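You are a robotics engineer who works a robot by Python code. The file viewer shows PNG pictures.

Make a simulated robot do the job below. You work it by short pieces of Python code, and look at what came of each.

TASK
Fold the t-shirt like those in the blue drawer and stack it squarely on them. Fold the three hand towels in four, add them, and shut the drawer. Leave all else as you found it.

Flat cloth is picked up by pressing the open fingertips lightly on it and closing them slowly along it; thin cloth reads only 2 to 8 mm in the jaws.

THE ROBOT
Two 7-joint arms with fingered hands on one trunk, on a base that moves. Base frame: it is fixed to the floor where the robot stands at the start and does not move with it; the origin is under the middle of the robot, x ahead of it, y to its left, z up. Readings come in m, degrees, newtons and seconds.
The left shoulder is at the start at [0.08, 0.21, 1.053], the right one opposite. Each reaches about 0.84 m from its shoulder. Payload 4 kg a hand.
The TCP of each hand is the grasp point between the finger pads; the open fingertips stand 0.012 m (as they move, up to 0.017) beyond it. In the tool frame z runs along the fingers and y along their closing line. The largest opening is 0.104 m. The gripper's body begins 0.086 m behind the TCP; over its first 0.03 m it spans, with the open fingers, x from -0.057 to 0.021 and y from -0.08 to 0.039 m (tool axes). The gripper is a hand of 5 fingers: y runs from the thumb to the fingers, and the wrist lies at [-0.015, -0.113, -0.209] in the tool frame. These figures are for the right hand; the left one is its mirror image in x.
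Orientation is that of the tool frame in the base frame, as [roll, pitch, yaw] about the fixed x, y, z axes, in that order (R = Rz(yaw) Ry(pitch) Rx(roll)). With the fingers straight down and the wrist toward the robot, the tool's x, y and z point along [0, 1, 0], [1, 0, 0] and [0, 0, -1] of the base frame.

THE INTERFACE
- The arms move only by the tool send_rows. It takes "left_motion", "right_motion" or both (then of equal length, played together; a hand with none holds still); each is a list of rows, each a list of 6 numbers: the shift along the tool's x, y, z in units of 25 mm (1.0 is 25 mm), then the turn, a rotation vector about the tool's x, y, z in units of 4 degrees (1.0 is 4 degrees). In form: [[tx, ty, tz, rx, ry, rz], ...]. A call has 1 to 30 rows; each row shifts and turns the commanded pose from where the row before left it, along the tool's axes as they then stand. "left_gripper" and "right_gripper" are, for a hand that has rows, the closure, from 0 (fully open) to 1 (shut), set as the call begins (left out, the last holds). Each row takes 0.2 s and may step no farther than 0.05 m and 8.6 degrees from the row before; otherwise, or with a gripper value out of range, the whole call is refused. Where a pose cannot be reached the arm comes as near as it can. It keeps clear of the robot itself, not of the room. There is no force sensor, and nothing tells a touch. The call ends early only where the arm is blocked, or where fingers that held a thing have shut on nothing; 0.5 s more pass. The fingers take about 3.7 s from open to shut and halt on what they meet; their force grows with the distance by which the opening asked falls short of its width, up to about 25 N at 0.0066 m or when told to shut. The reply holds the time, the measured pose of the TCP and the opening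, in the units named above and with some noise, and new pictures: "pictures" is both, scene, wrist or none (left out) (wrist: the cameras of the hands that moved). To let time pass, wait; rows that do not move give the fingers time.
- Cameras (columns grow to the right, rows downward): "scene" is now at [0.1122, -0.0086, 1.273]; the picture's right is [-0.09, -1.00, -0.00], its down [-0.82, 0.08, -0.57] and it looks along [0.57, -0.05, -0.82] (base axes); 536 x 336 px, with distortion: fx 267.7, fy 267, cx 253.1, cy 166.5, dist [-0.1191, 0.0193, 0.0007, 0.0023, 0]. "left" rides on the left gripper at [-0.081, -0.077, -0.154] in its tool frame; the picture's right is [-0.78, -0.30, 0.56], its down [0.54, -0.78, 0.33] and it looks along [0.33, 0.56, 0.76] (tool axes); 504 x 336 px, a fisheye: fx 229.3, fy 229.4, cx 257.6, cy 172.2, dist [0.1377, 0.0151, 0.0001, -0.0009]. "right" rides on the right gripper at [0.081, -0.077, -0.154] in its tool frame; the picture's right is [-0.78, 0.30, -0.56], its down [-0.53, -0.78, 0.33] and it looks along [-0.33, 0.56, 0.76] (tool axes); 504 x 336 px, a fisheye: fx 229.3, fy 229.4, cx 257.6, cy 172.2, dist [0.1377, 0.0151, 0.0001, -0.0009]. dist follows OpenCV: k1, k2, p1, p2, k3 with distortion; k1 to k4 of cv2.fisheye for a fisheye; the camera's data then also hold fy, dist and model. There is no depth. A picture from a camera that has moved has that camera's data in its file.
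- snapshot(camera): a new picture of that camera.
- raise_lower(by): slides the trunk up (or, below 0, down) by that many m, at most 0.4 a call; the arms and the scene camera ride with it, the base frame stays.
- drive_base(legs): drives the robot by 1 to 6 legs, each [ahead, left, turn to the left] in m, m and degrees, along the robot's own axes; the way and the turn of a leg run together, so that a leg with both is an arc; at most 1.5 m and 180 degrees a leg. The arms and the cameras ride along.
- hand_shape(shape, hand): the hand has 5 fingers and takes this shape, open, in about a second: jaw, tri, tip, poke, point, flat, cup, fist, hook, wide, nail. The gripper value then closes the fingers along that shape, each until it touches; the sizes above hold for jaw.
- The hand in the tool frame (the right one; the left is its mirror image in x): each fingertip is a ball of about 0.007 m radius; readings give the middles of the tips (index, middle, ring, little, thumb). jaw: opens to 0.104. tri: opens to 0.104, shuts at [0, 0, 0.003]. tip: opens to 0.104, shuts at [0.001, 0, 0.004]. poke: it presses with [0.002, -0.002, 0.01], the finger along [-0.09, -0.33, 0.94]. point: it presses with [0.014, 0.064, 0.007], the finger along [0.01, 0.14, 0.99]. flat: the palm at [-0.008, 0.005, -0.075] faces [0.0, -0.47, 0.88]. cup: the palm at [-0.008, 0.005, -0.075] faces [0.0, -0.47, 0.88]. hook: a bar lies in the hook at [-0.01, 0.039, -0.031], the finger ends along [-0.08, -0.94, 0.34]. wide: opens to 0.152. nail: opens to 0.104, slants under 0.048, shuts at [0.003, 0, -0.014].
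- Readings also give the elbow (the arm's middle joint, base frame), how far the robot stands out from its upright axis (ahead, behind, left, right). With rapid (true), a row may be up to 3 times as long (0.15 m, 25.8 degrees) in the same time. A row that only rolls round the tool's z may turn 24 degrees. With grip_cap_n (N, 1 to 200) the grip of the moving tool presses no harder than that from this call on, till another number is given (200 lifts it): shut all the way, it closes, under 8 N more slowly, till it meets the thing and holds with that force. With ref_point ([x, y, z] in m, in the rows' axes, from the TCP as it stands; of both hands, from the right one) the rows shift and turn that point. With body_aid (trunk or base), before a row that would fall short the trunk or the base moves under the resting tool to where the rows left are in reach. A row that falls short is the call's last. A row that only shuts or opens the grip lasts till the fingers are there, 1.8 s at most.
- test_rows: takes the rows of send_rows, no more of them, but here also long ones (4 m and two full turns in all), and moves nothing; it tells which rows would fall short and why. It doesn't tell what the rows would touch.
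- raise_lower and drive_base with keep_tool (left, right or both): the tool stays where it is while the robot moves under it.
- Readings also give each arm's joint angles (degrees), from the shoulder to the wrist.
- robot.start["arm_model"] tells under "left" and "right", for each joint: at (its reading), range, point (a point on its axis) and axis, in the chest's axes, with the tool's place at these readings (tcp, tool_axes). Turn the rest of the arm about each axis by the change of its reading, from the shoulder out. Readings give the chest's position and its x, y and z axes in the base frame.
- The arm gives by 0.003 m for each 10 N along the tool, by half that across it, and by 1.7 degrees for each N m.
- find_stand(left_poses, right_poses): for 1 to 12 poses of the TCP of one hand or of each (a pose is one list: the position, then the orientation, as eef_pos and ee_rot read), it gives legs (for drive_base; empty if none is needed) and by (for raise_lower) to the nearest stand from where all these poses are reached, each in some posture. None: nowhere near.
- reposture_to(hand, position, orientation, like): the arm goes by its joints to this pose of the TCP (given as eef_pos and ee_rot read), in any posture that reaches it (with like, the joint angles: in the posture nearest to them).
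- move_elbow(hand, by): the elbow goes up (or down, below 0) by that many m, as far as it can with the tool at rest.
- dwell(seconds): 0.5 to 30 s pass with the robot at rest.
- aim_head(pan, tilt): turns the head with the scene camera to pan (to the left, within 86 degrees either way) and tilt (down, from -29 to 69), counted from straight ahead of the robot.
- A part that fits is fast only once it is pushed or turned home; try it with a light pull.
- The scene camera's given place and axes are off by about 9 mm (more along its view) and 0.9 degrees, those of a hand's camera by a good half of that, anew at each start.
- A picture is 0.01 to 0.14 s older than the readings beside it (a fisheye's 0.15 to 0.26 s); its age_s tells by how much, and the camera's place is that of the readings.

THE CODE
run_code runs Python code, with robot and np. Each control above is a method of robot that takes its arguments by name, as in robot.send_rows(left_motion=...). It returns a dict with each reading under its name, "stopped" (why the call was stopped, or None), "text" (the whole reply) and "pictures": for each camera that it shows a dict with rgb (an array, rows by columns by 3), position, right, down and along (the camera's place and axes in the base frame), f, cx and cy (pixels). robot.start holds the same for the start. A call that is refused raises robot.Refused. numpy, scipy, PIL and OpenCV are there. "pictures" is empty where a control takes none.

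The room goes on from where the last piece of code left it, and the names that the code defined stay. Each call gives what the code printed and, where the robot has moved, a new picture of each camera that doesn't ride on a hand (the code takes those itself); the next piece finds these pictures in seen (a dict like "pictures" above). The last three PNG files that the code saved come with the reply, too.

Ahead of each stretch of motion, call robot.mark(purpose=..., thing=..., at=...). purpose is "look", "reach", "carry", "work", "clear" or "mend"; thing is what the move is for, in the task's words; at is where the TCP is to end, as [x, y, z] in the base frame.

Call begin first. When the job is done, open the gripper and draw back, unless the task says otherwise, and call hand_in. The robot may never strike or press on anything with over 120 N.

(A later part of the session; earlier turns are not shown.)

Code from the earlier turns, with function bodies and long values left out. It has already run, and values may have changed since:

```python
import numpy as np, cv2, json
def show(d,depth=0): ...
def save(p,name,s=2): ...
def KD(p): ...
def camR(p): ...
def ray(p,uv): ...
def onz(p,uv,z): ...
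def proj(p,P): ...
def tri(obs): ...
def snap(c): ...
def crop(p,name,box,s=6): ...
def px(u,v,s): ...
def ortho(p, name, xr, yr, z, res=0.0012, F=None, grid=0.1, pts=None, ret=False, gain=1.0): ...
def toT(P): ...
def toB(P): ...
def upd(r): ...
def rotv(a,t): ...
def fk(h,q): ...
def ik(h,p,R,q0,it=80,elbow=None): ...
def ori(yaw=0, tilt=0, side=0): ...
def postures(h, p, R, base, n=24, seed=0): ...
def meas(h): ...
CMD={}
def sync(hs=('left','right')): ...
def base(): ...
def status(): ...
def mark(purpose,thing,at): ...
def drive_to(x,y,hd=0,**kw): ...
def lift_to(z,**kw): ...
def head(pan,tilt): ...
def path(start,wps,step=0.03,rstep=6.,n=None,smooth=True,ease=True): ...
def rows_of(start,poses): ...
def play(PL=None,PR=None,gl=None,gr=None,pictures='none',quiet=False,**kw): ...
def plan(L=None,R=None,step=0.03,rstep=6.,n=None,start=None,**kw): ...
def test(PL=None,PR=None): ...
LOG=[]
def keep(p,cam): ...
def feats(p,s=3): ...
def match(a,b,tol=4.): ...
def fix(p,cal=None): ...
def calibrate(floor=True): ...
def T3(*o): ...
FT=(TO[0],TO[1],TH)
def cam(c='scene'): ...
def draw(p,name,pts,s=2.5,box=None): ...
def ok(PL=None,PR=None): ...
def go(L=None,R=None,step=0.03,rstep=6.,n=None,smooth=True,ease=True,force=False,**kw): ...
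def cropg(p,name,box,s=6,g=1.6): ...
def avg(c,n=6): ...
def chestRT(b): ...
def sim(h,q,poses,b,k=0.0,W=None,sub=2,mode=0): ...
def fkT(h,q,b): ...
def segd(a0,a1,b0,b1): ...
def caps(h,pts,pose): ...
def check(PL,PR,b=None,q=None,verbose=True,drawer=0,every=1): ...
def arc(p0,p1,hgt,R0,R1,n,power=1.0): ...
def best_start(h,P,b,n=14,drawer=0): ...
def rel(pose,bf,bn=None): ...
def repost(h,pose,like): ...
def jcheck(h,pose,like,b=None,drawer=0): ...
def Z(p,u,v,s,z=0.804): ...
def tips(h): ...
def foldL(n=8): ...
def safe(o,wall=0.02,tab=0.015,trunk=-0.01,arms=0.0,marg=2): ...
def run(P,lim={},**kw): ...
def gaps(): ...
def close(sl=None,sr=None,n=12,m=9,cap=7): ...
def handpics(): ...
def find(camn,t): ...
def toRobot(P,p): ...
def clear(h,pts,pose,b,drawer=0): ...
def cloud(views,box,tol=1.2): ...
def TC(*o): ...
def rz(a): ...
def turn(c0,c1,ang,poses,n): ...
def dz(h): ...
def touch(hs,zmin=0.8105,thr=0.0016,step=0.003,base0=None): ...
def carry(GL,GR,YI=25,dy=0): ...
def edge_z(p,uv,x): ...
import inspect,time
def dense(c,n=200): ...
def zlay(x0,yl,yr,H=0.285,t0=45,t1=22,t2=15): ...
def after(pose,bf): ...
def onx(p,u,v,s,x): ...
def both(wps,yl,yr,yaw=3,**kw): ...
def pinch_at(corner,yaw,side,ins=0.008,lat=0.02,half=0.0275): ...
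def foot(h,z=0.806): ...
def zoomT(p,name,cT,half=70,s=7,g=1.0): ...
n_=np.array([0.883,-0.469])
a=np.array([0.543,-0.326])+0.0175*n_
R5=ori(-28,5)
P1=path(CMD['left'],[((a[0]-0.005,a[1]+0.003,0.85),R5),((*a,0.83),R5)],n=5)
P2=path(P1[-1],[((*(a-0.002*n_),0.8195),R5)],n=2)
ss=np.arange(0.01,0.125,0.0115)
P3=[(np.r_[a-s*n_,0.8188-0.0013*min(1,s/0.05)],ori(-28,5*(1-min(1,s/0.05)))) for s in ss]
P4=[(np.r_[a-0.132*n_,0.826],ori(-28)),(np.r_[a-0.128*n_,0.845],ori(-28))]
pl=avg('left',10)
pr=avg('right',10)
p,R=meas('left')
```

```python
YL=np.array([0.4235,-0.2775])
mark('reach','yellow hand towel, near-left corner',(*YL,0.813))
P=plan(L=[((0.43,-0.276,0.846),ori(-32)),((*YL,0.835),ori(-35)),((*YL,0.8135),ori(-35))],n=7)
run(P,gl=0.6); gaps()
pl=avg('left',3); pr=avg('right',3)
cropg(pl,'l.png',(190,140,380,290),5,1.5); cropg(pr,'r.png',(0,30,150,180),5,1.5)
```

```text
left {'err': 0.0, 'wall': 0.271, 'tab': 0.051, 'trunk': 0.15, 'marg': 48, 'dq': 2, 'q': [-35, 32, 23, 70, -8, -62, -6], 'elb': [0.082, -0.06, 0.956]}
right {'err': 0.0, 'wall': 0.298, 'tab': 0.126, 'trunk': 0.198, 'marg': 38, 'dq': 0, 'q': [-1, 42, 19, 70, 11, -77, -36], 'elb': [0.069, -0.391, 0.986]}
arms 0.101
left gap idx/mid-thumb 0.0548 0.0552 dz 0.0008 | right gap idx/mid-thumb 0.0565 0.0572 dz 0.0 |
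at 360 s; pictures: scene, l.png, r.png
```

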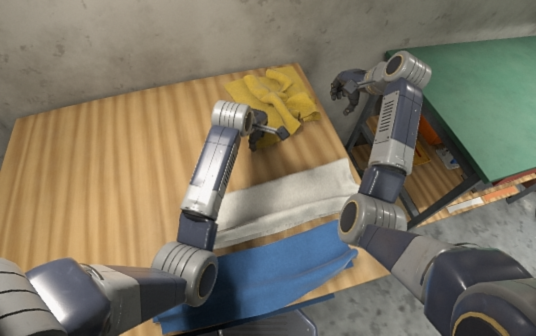

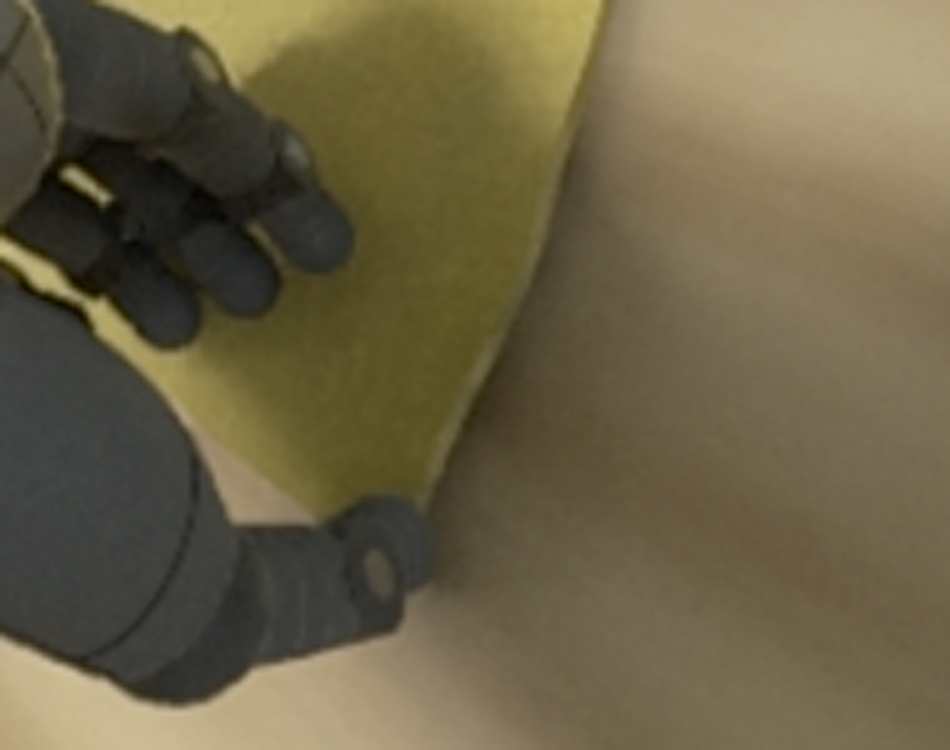

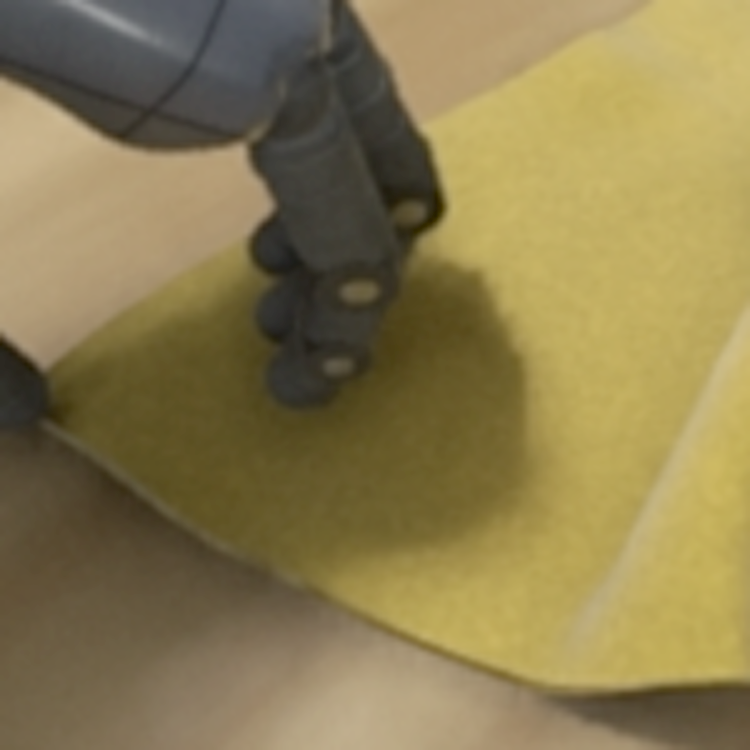

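```python
mark('work','yellow hand towel, pinching its near-left corner',(*YL,0.85))
P=plan(L=[((*YL,0.8118),ori(-35))],n=1); play(*P)
close(0.006,None); gaps()
pL=CMD['left'][0]
P=plan(L=[((pL[0]-0.003,pL[1]+0.015,0.85),ori(-30,2))],step=0.012)
play(*P,gl=1,grip_cap_n=18); gaps()
pl=avg('left',3); pr=avg('right',3)
cropg(pl,'l.png',(190,140,380,290),5,1.5); save(pr,'r.png',2)
```

```text
left gap idx/mid-thumb 0.014 0.0138 dz 0.0018 | right gap idx/mid-thumb 0.0565 0.0572 dz 0.0001 | 
left gap idx/mid-thumb 0.0144 0.0129 dz 0.0005 | right gap idx/mid-thumb 0.0565 0.0572 dz -0.0001 |
at 366 s; pictures: scene, l.png, r.png
```

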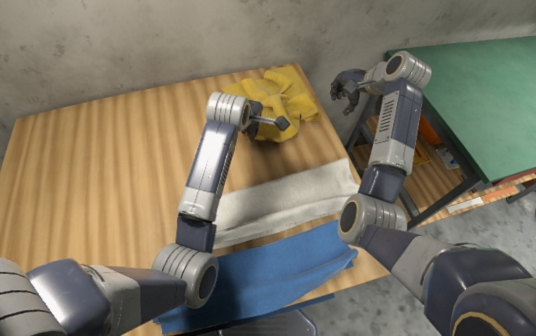

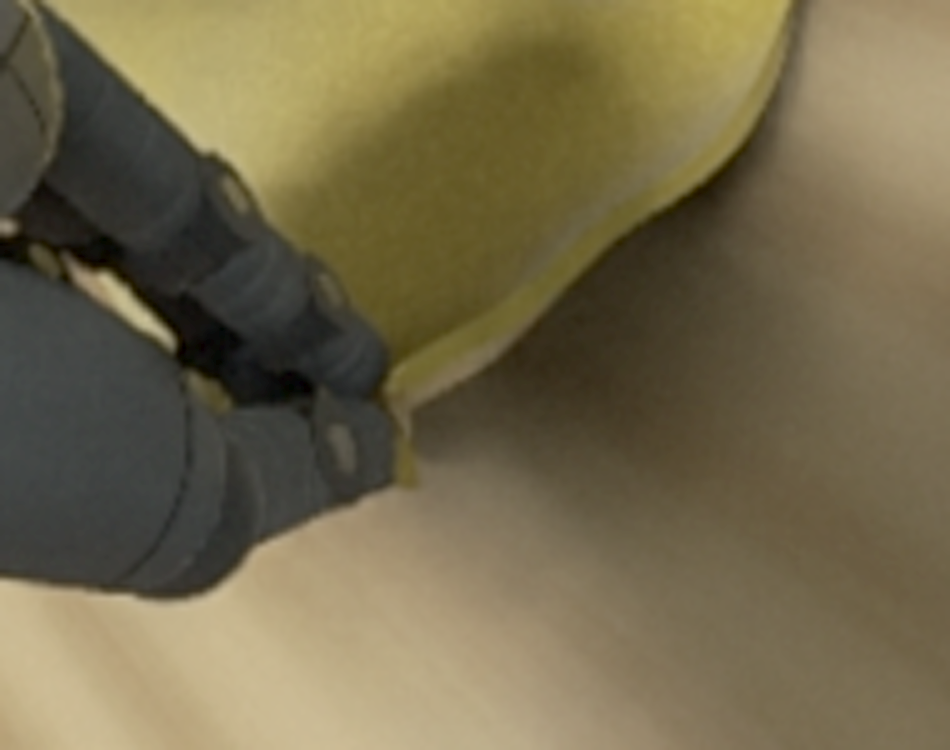

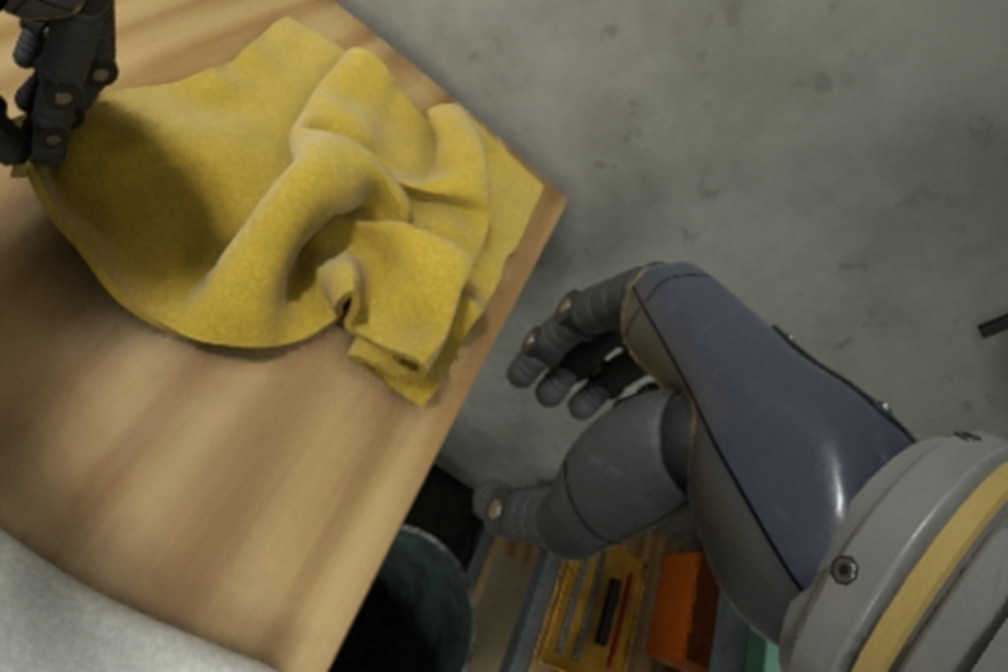

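```python
mark('work','yellow hand towel, drawing out its near edge',(0.445,-0.035,0.86))
P=plan(L=[((0.435,-0.17,0.87),ori(-20,3)),((0.445,-0.035,0.86),ori(-10,3))],step=0.022)
run(P); gaps()
pl=avg('left',3); pr=avg('right',5); ps=avg('scene',3)
save(pr,'r.png',2); save(ps,'s.png',2)
ortho(pr,'right.png',(0.38,0.62),(-0.54,-0.30),0.806,F=FT,res=0.0003,grid=0.02,gain=1.2)
```

```text
left {'err': 0.0, 'wall': 0.273, 'tab': 0.071, 'trunk': 0.149, 'marg': 42, 'dq': 3, 'q': [-22, 18, 34, 97, -4, -73, -10], 'elb': [0.055, -0.002, 0.931]}
right {'err': 0.0, 'wall': 0.298, 'tab': 0.126, 'trunk': 0.198, 'marg': 38, 'dq': 0, 'q': [-1, 42, 19, 70, 11, -77, -36], 'elb': [0.069, -0.391, 0.986]}
arms 0.12
left gap idx/mid-thumb 0.0105 0.0057 dz 0.0005 | right gap idx/mid-thumb 0.0565 0.0572 dz 0.0001 |
at 369 s; pictures: scene, r.png, s.png, right.png
```

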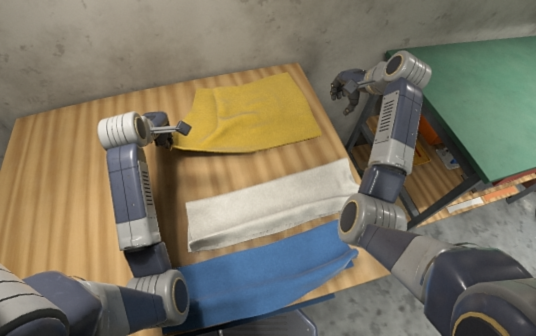

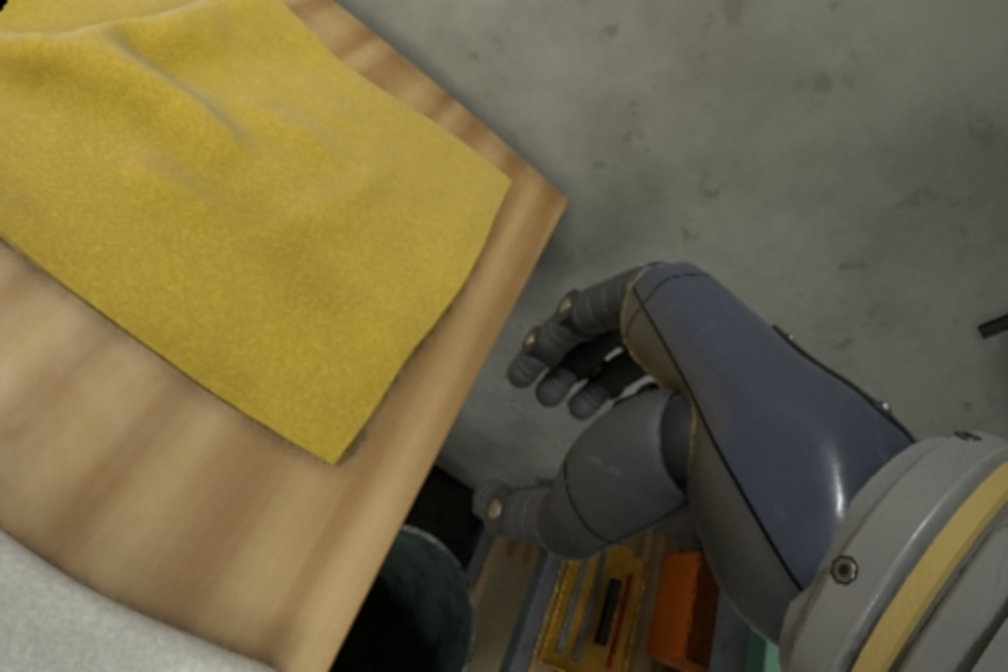

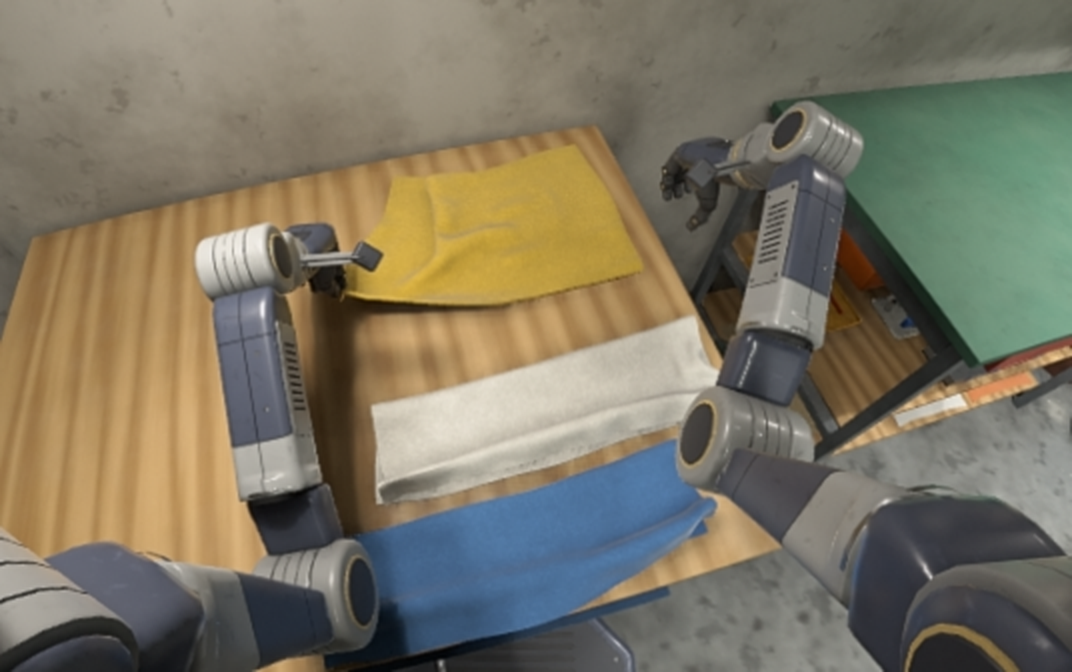

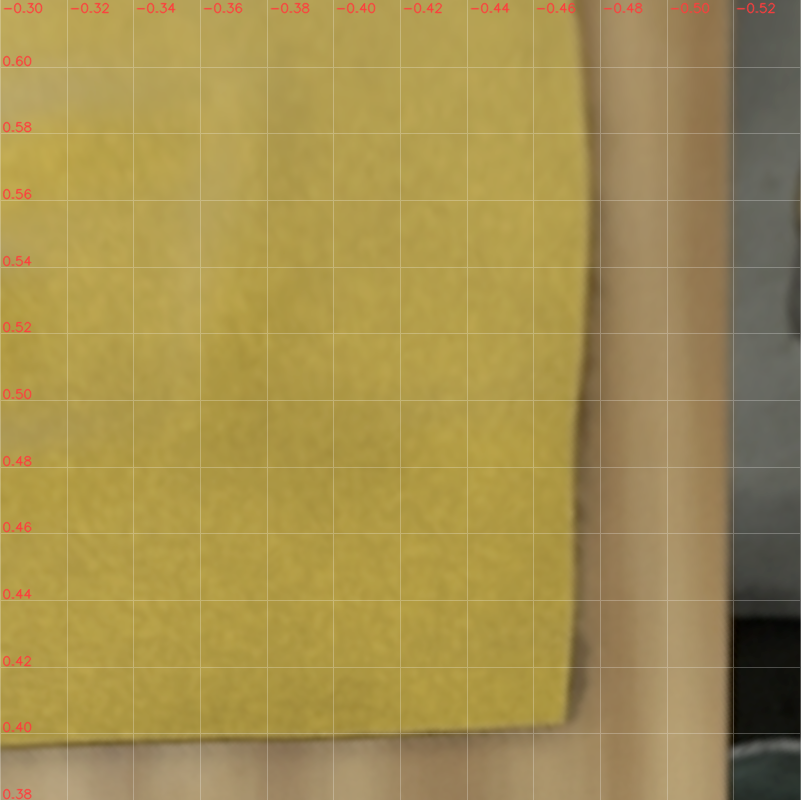

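```python
print('FR',Z(pr,510,180,2,0.805),'NR',Z(pr,335,463,2,0.805))
cropg(pl,'l.png',(190,140,380,290),5,1.5)
YR=pinch_at((0.403,-0.470),8,'right',ins=0.006,lat=0.017); print(YR)
mark('reach','yellow hand towel, near-right corner',(*YR,0.813))
P=plan(R=[((YR[0],YR[1]-0.01,0.86),ori(8)),((*YR,0.83),ori(8)),((*YR,0.812),ori(8))],step=0.015)
run(P); gaps()
pr=avg('right',3); cropg(pr,'r.png',(150,140,340,290),5,1.5)
```

```text
FR [ 0.7039 -0.46    0.805 ] NR [ 0.4047 -0.4698  0.805 ]
[ 0.43380804 -0.44850314]
left {'err': 0.0, 'wall': 0.28, 'tab': 0.069, 'trunk': 0.155, 'marg': 42, 'dq': 0, 'q': [-23, 17, 34, 99, -4, -73, -8], 'elb': [0.049, 0.0, 0.929]}
right {'err': 0.0, 'wall': 0.281, 'tab': 0.05, 'trunk': 0.185, 'marg': 39, 'dq': 2, 'q': [-8, 37, 16, 61, 10, -64, -33], 'elb': [0.05, -0.366, 0.969]}
arms 0.228
left gap idx/mid-thumb 0.0105 0.0057 dz 0.0004 | right gap idx/mid-thumb 0.0565 0.0572 dz 0.0033 |
at 372 s; pictures: scene, l.png, r.png
```

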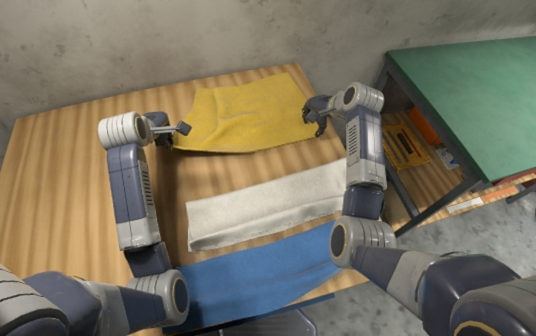

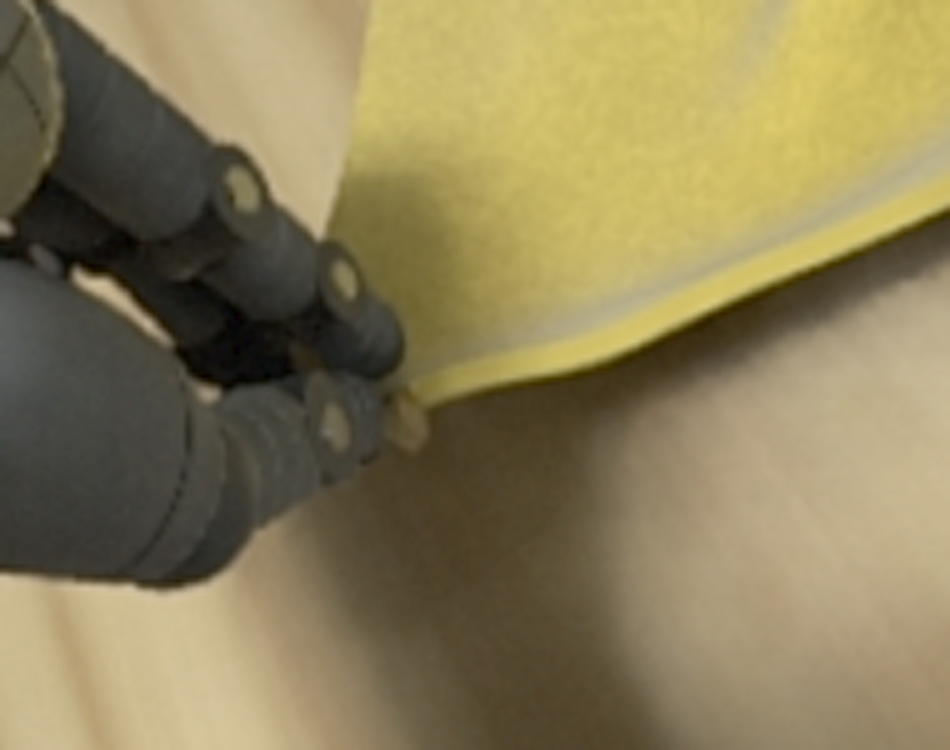

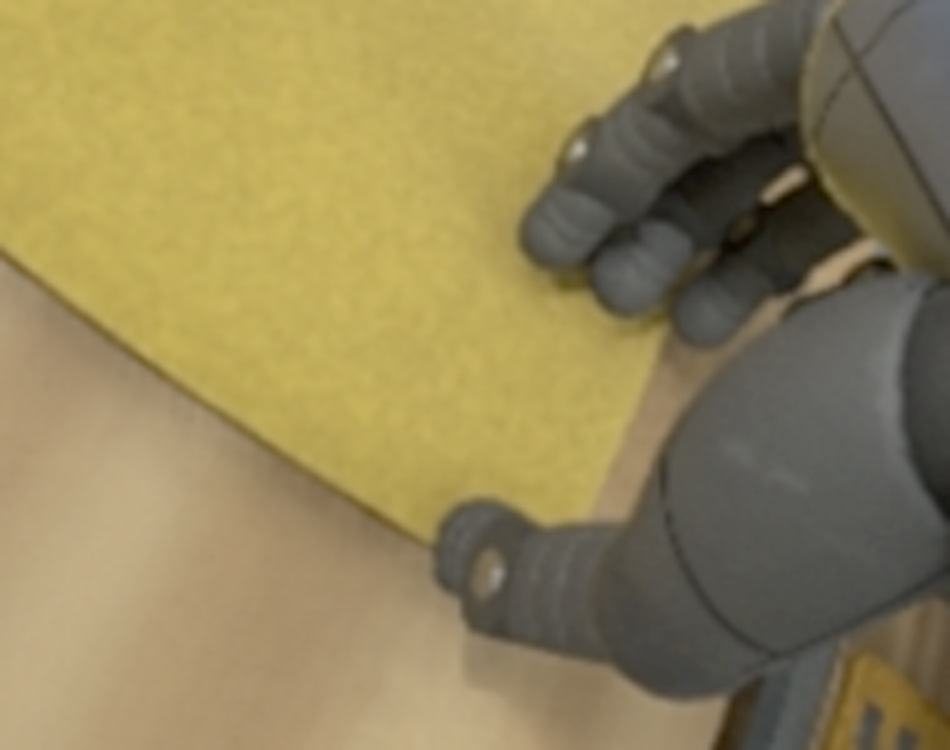

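```python
mark('work','yellow hand towel, pinching its near-right corner',(*YR,0.85))
close(None,0.009); gaps()
pR=CMD['right'][0]
P=plan(R=[((pR[0]-0.006,pR[1]+0.004,0.852),ori(7,2))],step=0.012)
play(*P,gr=1,grip_cap_n=18); gaps(); handpics()
b0=base()
def relb(b,dx,dy,z,yaw,tilt):
    a=np.radians(b[2]); return ((b[0]+dx*np.cos(a)-dy*np.sin(a),b[1]+dx*np.sin(a)+dy*np.cos(a),z),ori(yaw+b[2],tilt))
HL=relb(b0,0.50,0.245,1.13,0,45); HR=relb(b0,0.50,-0.165,1.13,4,45); print(HL[0],HR[0])
P=plan(L=[((0.44,-0.04,0.98),ori(-12,20)),HL],R=[((0.39,-0.442,0.98),ori(0,20)),HR],step=0.022)
o=check(*P); print([round(float(np.linalg.norm(a[0]-b[0])),3) for a,b in zip(*P)])
bf=(-0.335,0.18,0,1.22); yl,yr=0.425,0.015
Q=plan(L=[((x,yl,z),ori(0,t)) for x,z,t in ((0.13,1.085,38),(0.23,1.02,27),(0.32,0.94,15),(0.18,0.85,-6),(0.19,0.824,-6))],
       R=[((x,yr,z),ori(3,t)) for x,z,t in ((0.13,1.07,38),(0.23,1.0,27),(0.32,0.92,15),(0.19,0.85,-6),(0.2,0.824,-6))],
       start={'left':after((np.array(HL[0]),HL[1]),bf),'right':after((np.array(HR[0]),HR[1]),bf)})
o2=check(*Q,b=bf,q={h:o[h]['q'] for h in('left','right')})
```

```text
left gap idx/mid-thumb 0.0105 0.0057 dz 0.0008 | right gap idx/mid-thumb 0.0152 0.0157 dz 0.004 | 
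left gap idx/mid-thumb 0.0105 0.0057 dz 0.0006 | right gap idx/mid-thumb -0.0053 -0.004 dz 0.0004 | 
(np.float64(0.41407809532458756), np.float64(-0.02420401090417096), 1.13) (np.float64(0.3052000871549959), np.float64(-0.4194831266401561), 1.13)
left {'err': 0.0, 'wall': 0.275, 'tab': 0.07, 'trunk': 0.123, 'marg': 14, 'dq': 3, 'q': [-18, 20, 35, 133, 14, -72, -18], 'elb': [0.065, -0.004, 0.933]}
right {'err': 0.0, 'wall': 0.286, 'tab': 0.075, 'trunk': 0.105, 'marg': 13, 'dq': 6, 'q': [-20, 17, 17, 134, 0, -68, -5], 'elb': [-0.045, -0.339, 0.928]}
arms 0.212
[0.408, 0.406, 0.405, 0.405, 0.405, 0.405, 0.405, 0.406, 0.406, 0.406, 0.407, 0.407, 0.408, 0.408, 0.409, 0.41]
left {'err': 0.0, 'wall': 0.08, 'tab': 0.064, 'trunk': 0.108, 'marg': 9, 'dq': 9, 'q': [-17, 22, 33, 89, -3, -78, -17], 'elb': [-0.167, 0.351, 0.936]}
right {'err': 0.0, 'wall': 0.414, 'tab': 0.064, 'trunk': 0.086, 'marg': 9, 'dq': 9, 'q': [-18, 22, 18, 87, -5, -77, -4], 'elb': [-0.17, 0.005, 0.935]}
arms 0.203
at 378 s; pictures: scene, h.png
```

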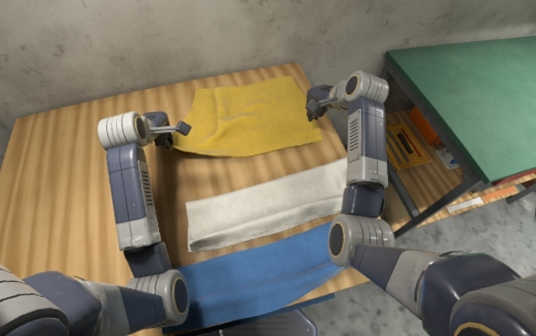

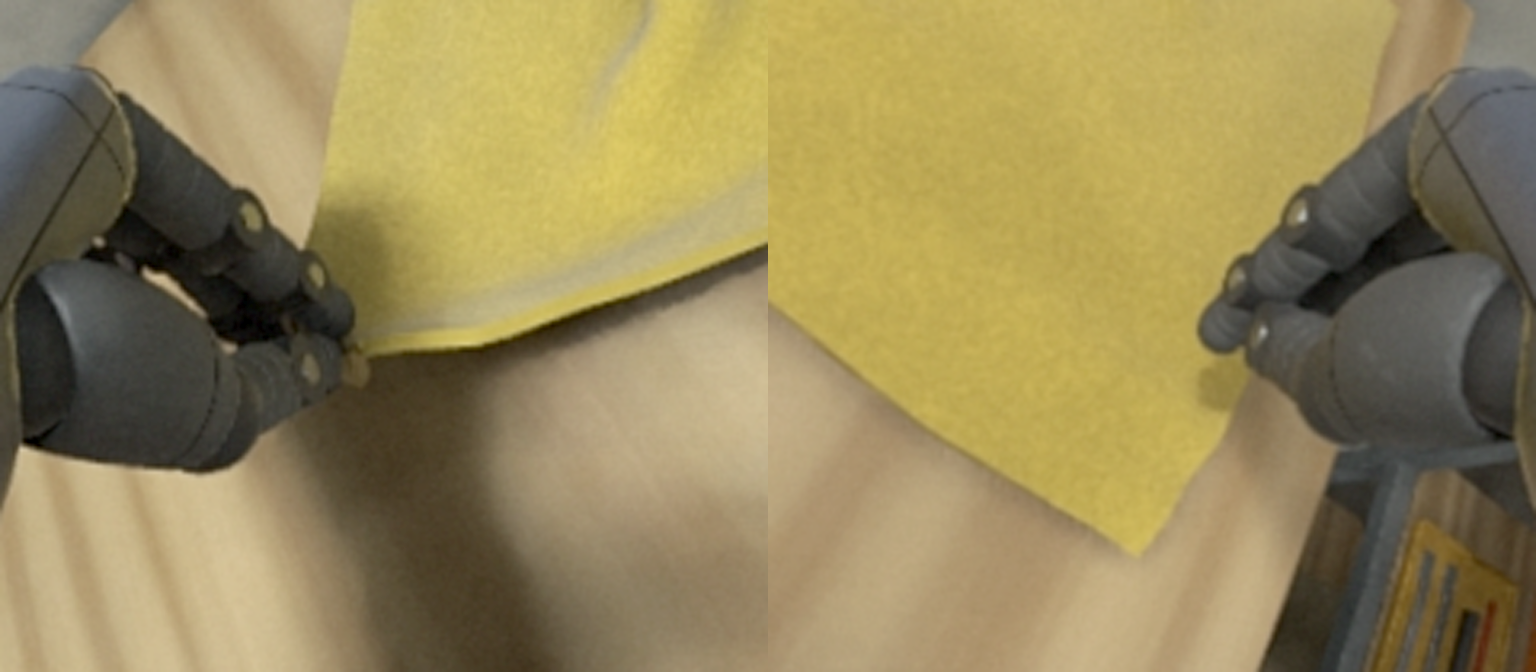

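```python
pr=avg('right',5)
ortho(pr,'right.png',(0.34,0.54),(-0.52,-0.32),0.805,F=FT,res=0.0003,grid=0.02,gain=1.2,pts=foot('right',0.805))
print(tips('right'))
```

```text
[[ 0.007   0.0008  0.0031]
 [-0.0121  0.0021  0.0039]
 [-0.0279  0.0041 -0.0006]
 [-0.0417  0.0066 -0.0121]
 [-0.0012  0.0061 -0.002 ]]
at 378 s; pictures: right.png
```

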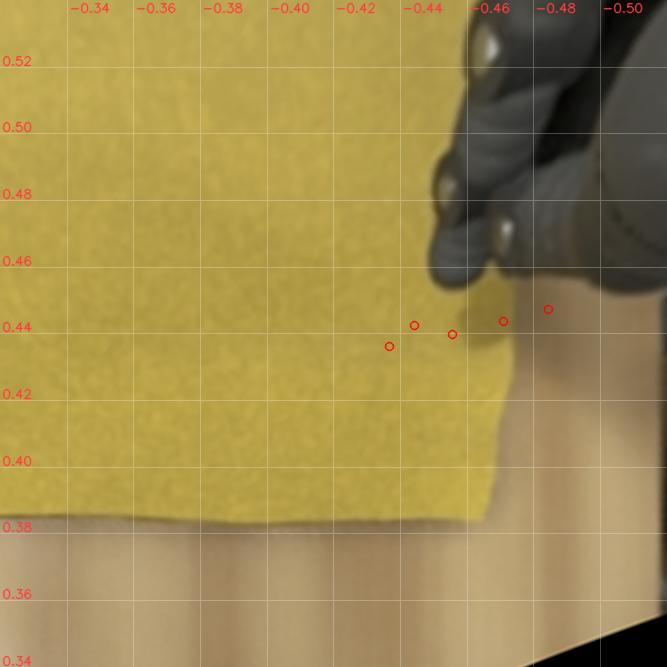

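```python
YR=pinch_at((0.384,-0.465),6,'right',ins=0.011,lat=0.017,half=0.029); print(YR)
mark('mend','yellow hand towel, near-right corner',(*YR,0.813))
P=plan(R=[((*YR,0.828),ori(6,2))],n=7)
run(P,gr=0.57,grip_cap_n=200)
p,R=meas('right'); print(np.round([p+R@t for t in tips('right')],4)); gaps()
```

```text
[ 0.42200389 -0.44391199]
left {'err': 0.0, 'wall': 0.28, 'tab': 0.069, 'trunk': 0.155, 'marg': 42, 'dq': 0, 'q': [-23, 17, 34, 99, -4, -73, -8], 'elb': [0.049, 0.0, 0.929]}
right {'err': 0.0, 'wall': 0.282, 'tab': 0.065, 'trunk': 0.181, 'marg': 47, 'dq': 2, 'q': [-9, 33, 16, 69, 10, -66, -30], 'elb': [0.034, -0.361, 0.959]}
arms 0.22
[[ 0.4496 -0.4355  0.8258]
 [ 0.4519 -0.4528  0.8253]
 [ 0.4534 -0.4693  0.8292]
 [ 0.457  -0.4828  0.8418]
 [ 0.3899 -0.4477  0.8241]]
left gap idx/mid-thumb 0.0105 0.0057 dz 0.0006 | right gap idx/mid-thumb 0.0606 0.0611 dz 0.0002 |
at 379 s; pictures: scene
```

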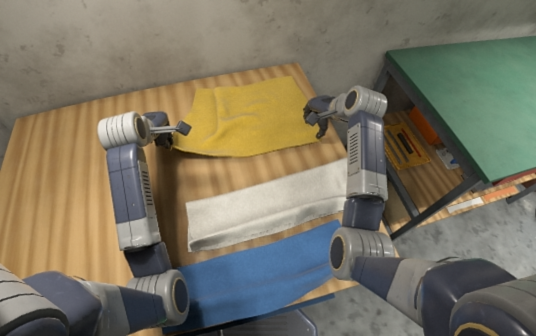

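```python
YR=YR+[0.005,0.0]
P=plan(R=[((*YR,0.8125),ori(6,2))],n=3); play(*P); gaps()
close(None,0.017); gaps()
pr=avg('right',3); cropg(pr,'r.png',(150,140,340,290),5,1.5)
```

```text
left gap idx/mid-thumb 0.0105 0.0057 dz 0.0006 | right gap idx/mid-thumb 0.0614 0.0619 dz 0.0035 | 
left gap idx/mid-thumb 0.0105 0.0057 dz 0.0007 | right gap idx/mid-thumb 0.0173 0.0163 dz 0.0039 |
at 384 s; pictures: scene, r.png
```

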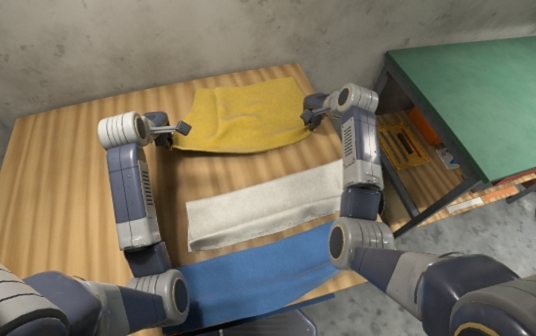

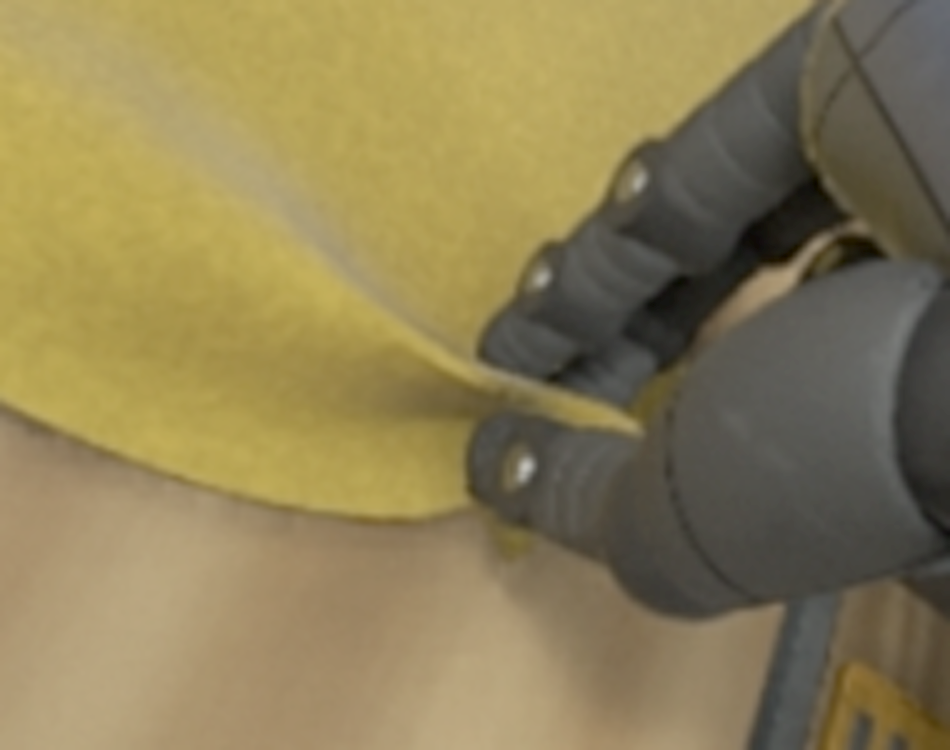

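```python
HL=relb(b0,0.51,0.245,1.14,0,45); HR=relb(b0,0.51,-0.167,1.118,4,45)
pR=CMD['right'][0]
mark('carry','yellow hand towel, lifting it',(0.37,-0.22,1.13))
P=plan(L=[((0.445,-0.035,0.885),ori(-10,5)),((0.445,-0.036,0.99),ori(-12,20)),HL],R=[((pR[0]-0.004,pR[1],0.855),ori(5,4)),((0.395,-0.44,0.965),ori(0,20)),HR],step=0.022)
print([round(float(np.linalg.norm(a[0]-b[0])),3) for a,b in zip(*P)])
run(P,gr=1,grip_cap_n=18); status(); gaps()
time.sleep(1.0)
ps=avg('scene',3); pl=avg('left',3); pr=avg('right',3)
save(pl,'l.png',2); save(pr,'r.png',2); save(ps,'s.png',2)
```

```text
[0.41, 0.409, 0.409, 0.409, 0.408, 0.408, 0.408, 0.408, 0.409, 0.409, 0.409, 0.41, 0.41, 0.411, 0.412, 0.412, 0.413]
left {'err': 0.0, 'wall': 0.274, 'tab': 0.071, 'trunk': 0.129, 'marg': 16, 'dq': 3, 'q': [-18, 24, 34, 131, 12, -74, -19], 'elb': [0.084, -0.014, 0.941]}
right {'err': 0.0, 'wall': 0.275, 'tab': 0.06, 'trunk': 0.112, 'marg': 15, 'dq': 6, 'q': [-19, 15, 17, 132, 1, -64, -5], 'elb': [-0.055, -0.34, 0.926]}
arms 0.215
t 387.4 base [ -0.133  -0.128 -15.4     1.22 ] stands [0.53, 0.27, 0.3, 0.29]
left [ 0.4223 -0.0278  1.1405] z [ 0.68 -0.19 -0.7 ] y [ 0.68 -0.19  0.71] w 0.0 err [-0.0015 -0.0009  0.0005] q [-19, 24, 34, 133, 11, -74, -18] elb [ 0.08 -0.01  0.94]
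right [ 0.3134 -0.4239  1.1184] z [ 0.7  -0.14 -0.7 ] y [ 0.69 -0.14  0.71] w 0.0 err [-0.001   0.0001  0.0004] q [-19, 14, 19, 133, 3, -65, -6] elb [-0.05 -0.34  0.92]
left gap idx/mid-thumb 0.0053 0.0044 dz 0.0005 | right gap idx/mid-thumb 0.013 0.0147 dz 0.0004 |
at 390 s; pictures: scene, l.png, r.png, s.png
```

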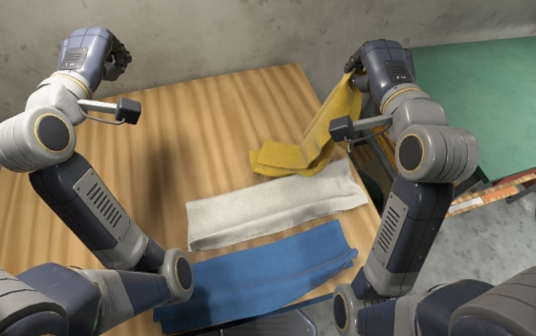

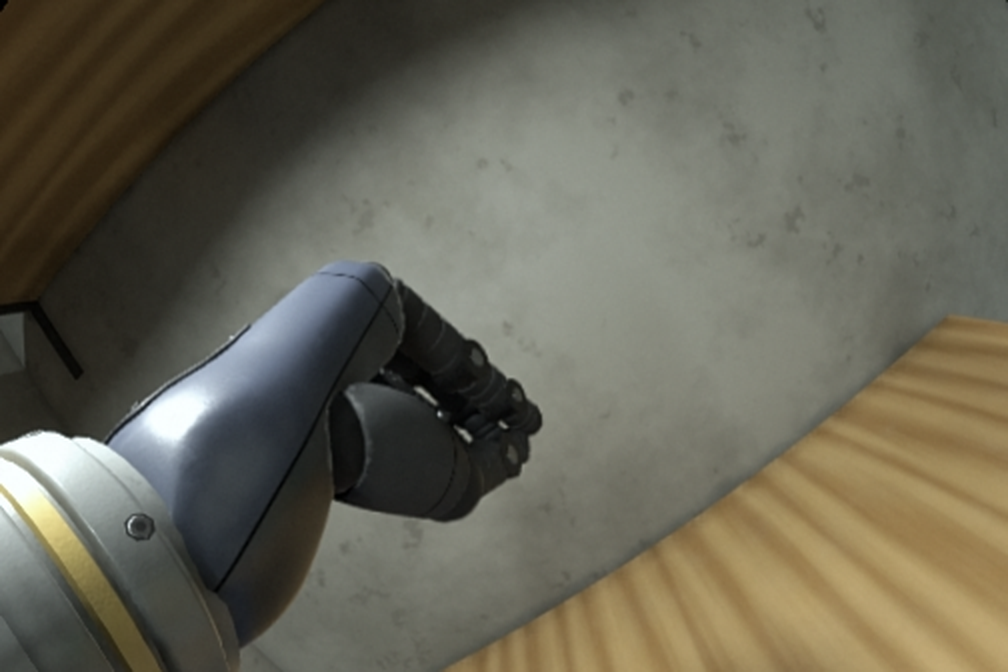

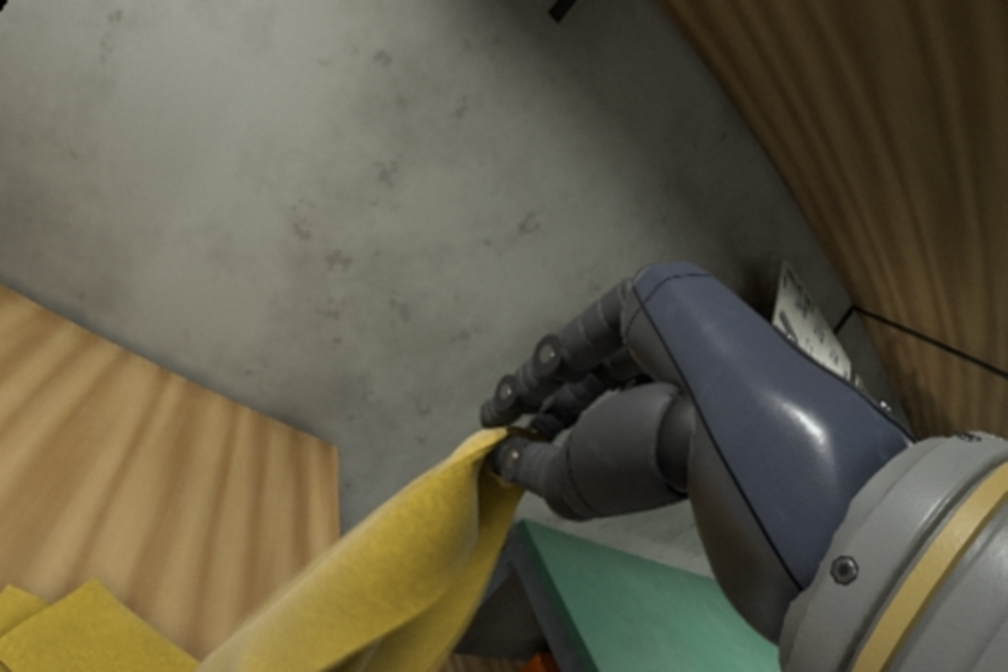

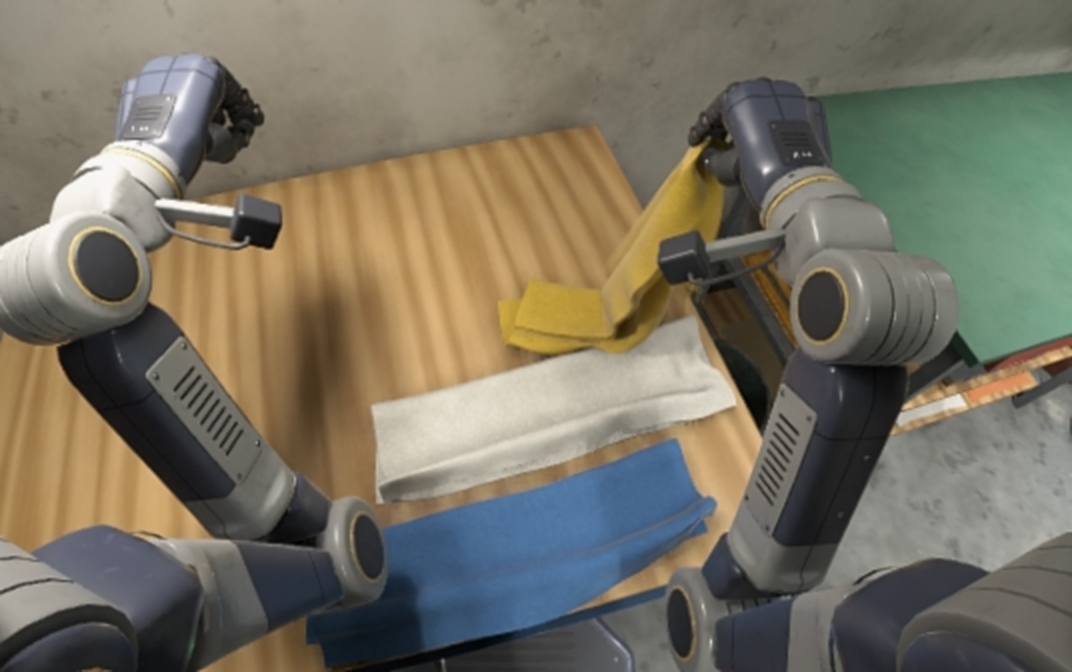

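```python
ps=avg('scene',12); pr=avg('right',8)
cropg(ps,'c.png',(235,60,375,190),8,1.1)
ortho(ps,'o.png',(0.25,0.52),(-0.48,-0.16),0.81,F=FT,res=0.0004,grid=0.02,gain=1.1)
cropg(pr,'r.png',(0,200,290,336),4,1.3)
```

```text
at 392 s; pictures: c.png, o.png, r.png
```

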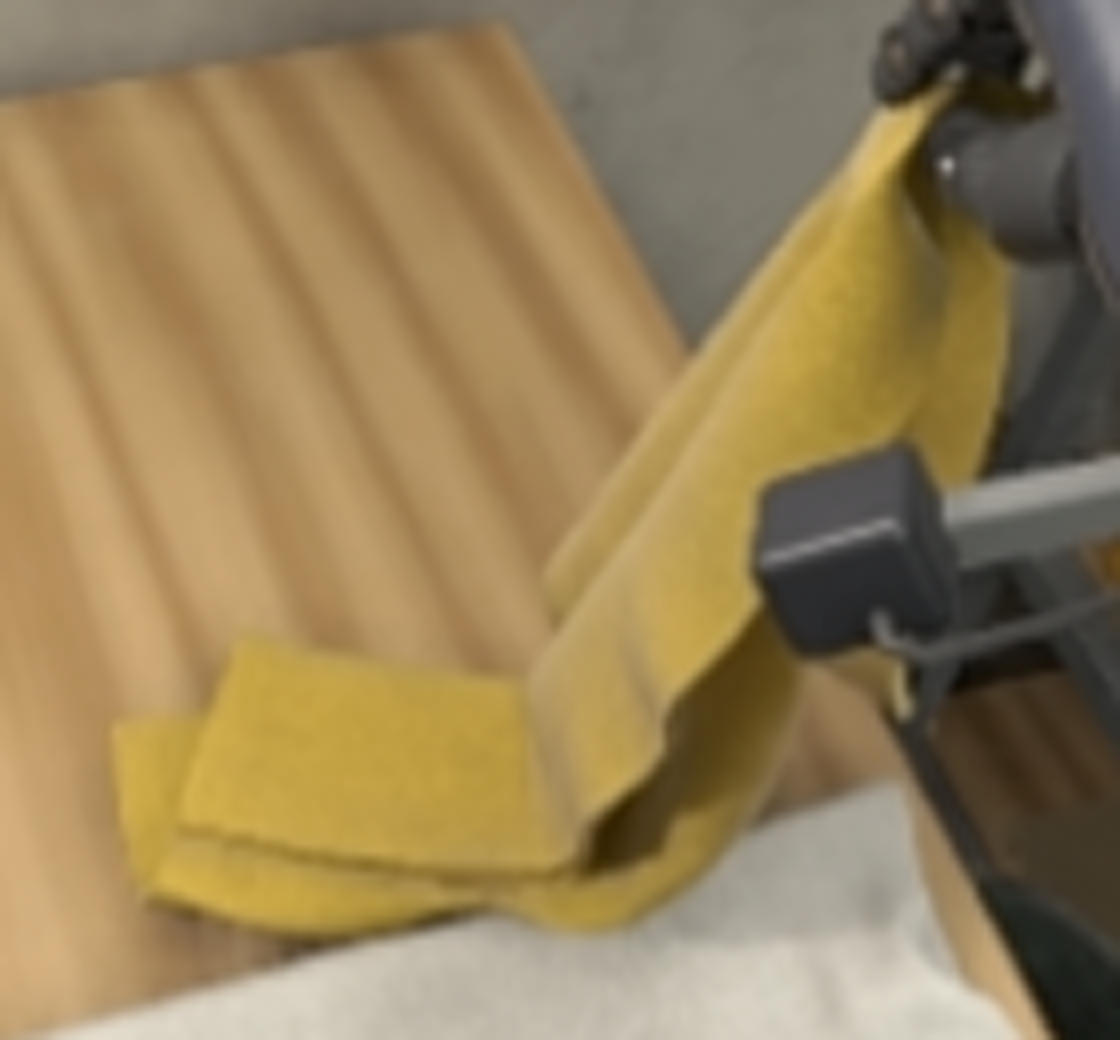

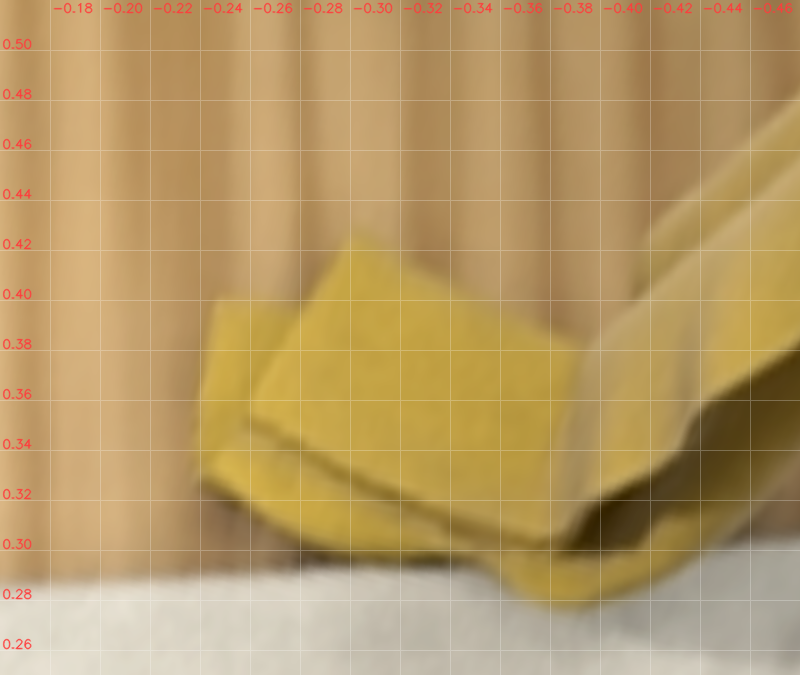

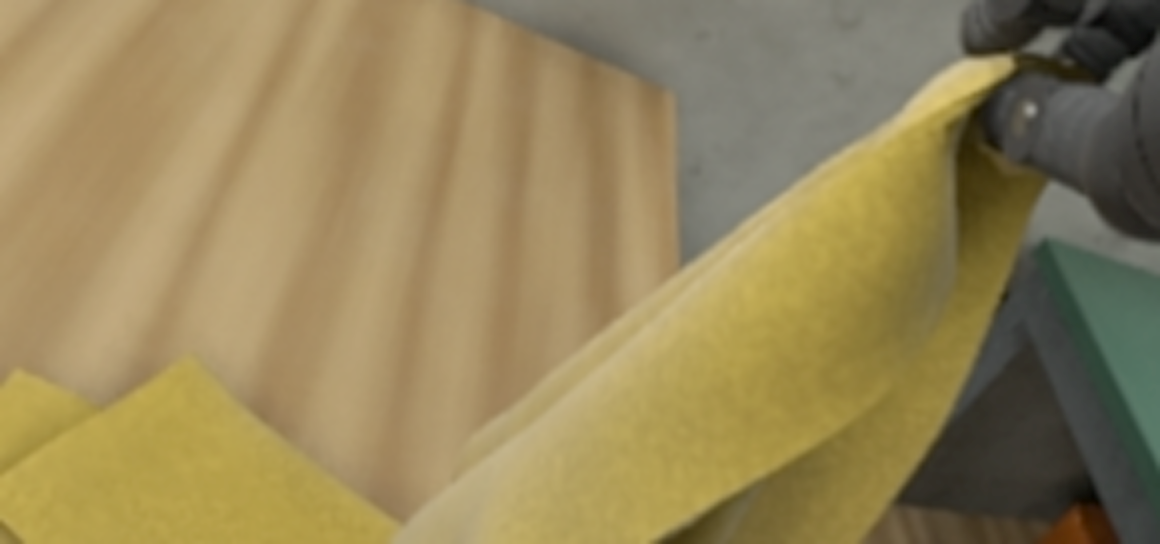

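```python
YL=np.array([0.405,-0.317])
mark('mend','yellow hand towel, left end of its top crease',(*YL,0.815))
P=plan(L=[((0.425,-0.12,1.02),ori(-20,22)),((0.41,-0.26,0.91),ori(-27,5)),((*YL,0.868),ori(-28,0))],step=0.03)
run(P,gl=0.62,grip_cap_n=200) if False else None
o=check(*P); print(safe(o))
```

```text
left {'err': 0.0, 'wall': 0.306, 'tab': 0.076, 'trunk': 0.129, 'marg': 16, 'dq': 7, 'q': [-41, 37, 19, 72, -18, -71, 9], 'elb': [0.085, -0.086, 0.969]}
right {'err': 0.0, 'wall': 0.44, 'tab': 0.079, 'trunk': 0.109, 'marg': 14, 'dq': 0, 'q': [-19, 14, 19, 133, 3, -65, -6], 'elb': [-0.058, -0.34, 0.925]}
arms 0.091
True
at 392 s; pictures: none, as the robot has not moved
```

```python
run(P,gl=0.62,grip_cap_n=200); status(); gaps()
pl=avg('left',6); ps=avg('scene',4)
save(pl,'l.png',2)
ortho(pl,'left.png',(0.29,0.49),(-0.42,-0.22),0.818,F=FT,res=0.00025,grid=0.02,gain=1.3,pts=foot('left',0.818))
ps0=LOG[[i for i,p in enumerate(LOG) if p['cam']=='scene'][-2]]
```

```text
left {'err': 0.0, 'wall': 0.306, 'tab': 0.076, 'trunk': 0.129, 'marg': 16, 'dq': 7, 'q': [-41, 37, 19, 72, -18, -71, 9], 'elb': [0.085, -0.086, 0.969]}
right {'err': 0.0, 'wall': 0.44, 'tab': 0.079, 'trunk': 0.109, 'marg': 14, 'dq': 0, 'q': [-19, 14, 19, 133, 3, -65, -6], 'elb': [-0.058, -0.34, 0.925]}
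arms 0.091
t 396.6 base [ -0.133  -0.128 -15.4     1.22 ] stands [0.63, 0.27, 0.3, 0.29]
left [ 0.4045 -0.3167  0.8681] z [-0. -0. -1.] y [ 0.88 -0.47  0.  ] w 0.04 err [-0.0005  0.0003  0.0001] q [-43, 37, 21, 73, -18, -71, 9] elb [ 0.08 -0.08  0.97]
right [ 0.3133 -0.4249  1.1177] z [ 0.69 -0.14 -0.71] y [ 0.69 -0.14  0.71] w 0.0 err [-0.001  -0.0008 -0.0003] q [-19, 14, 19, 133, 3, -65, -6] elb [-0.05 -0.34  0.92]
left gap idx/mid-thumb 0.0545 0.0547 dz 0.0001 | right gap idx/mid-thumb 0.013 0.0147 dz -0.0003 |
at 397 s; pictures: scene, l.png, left.png
```

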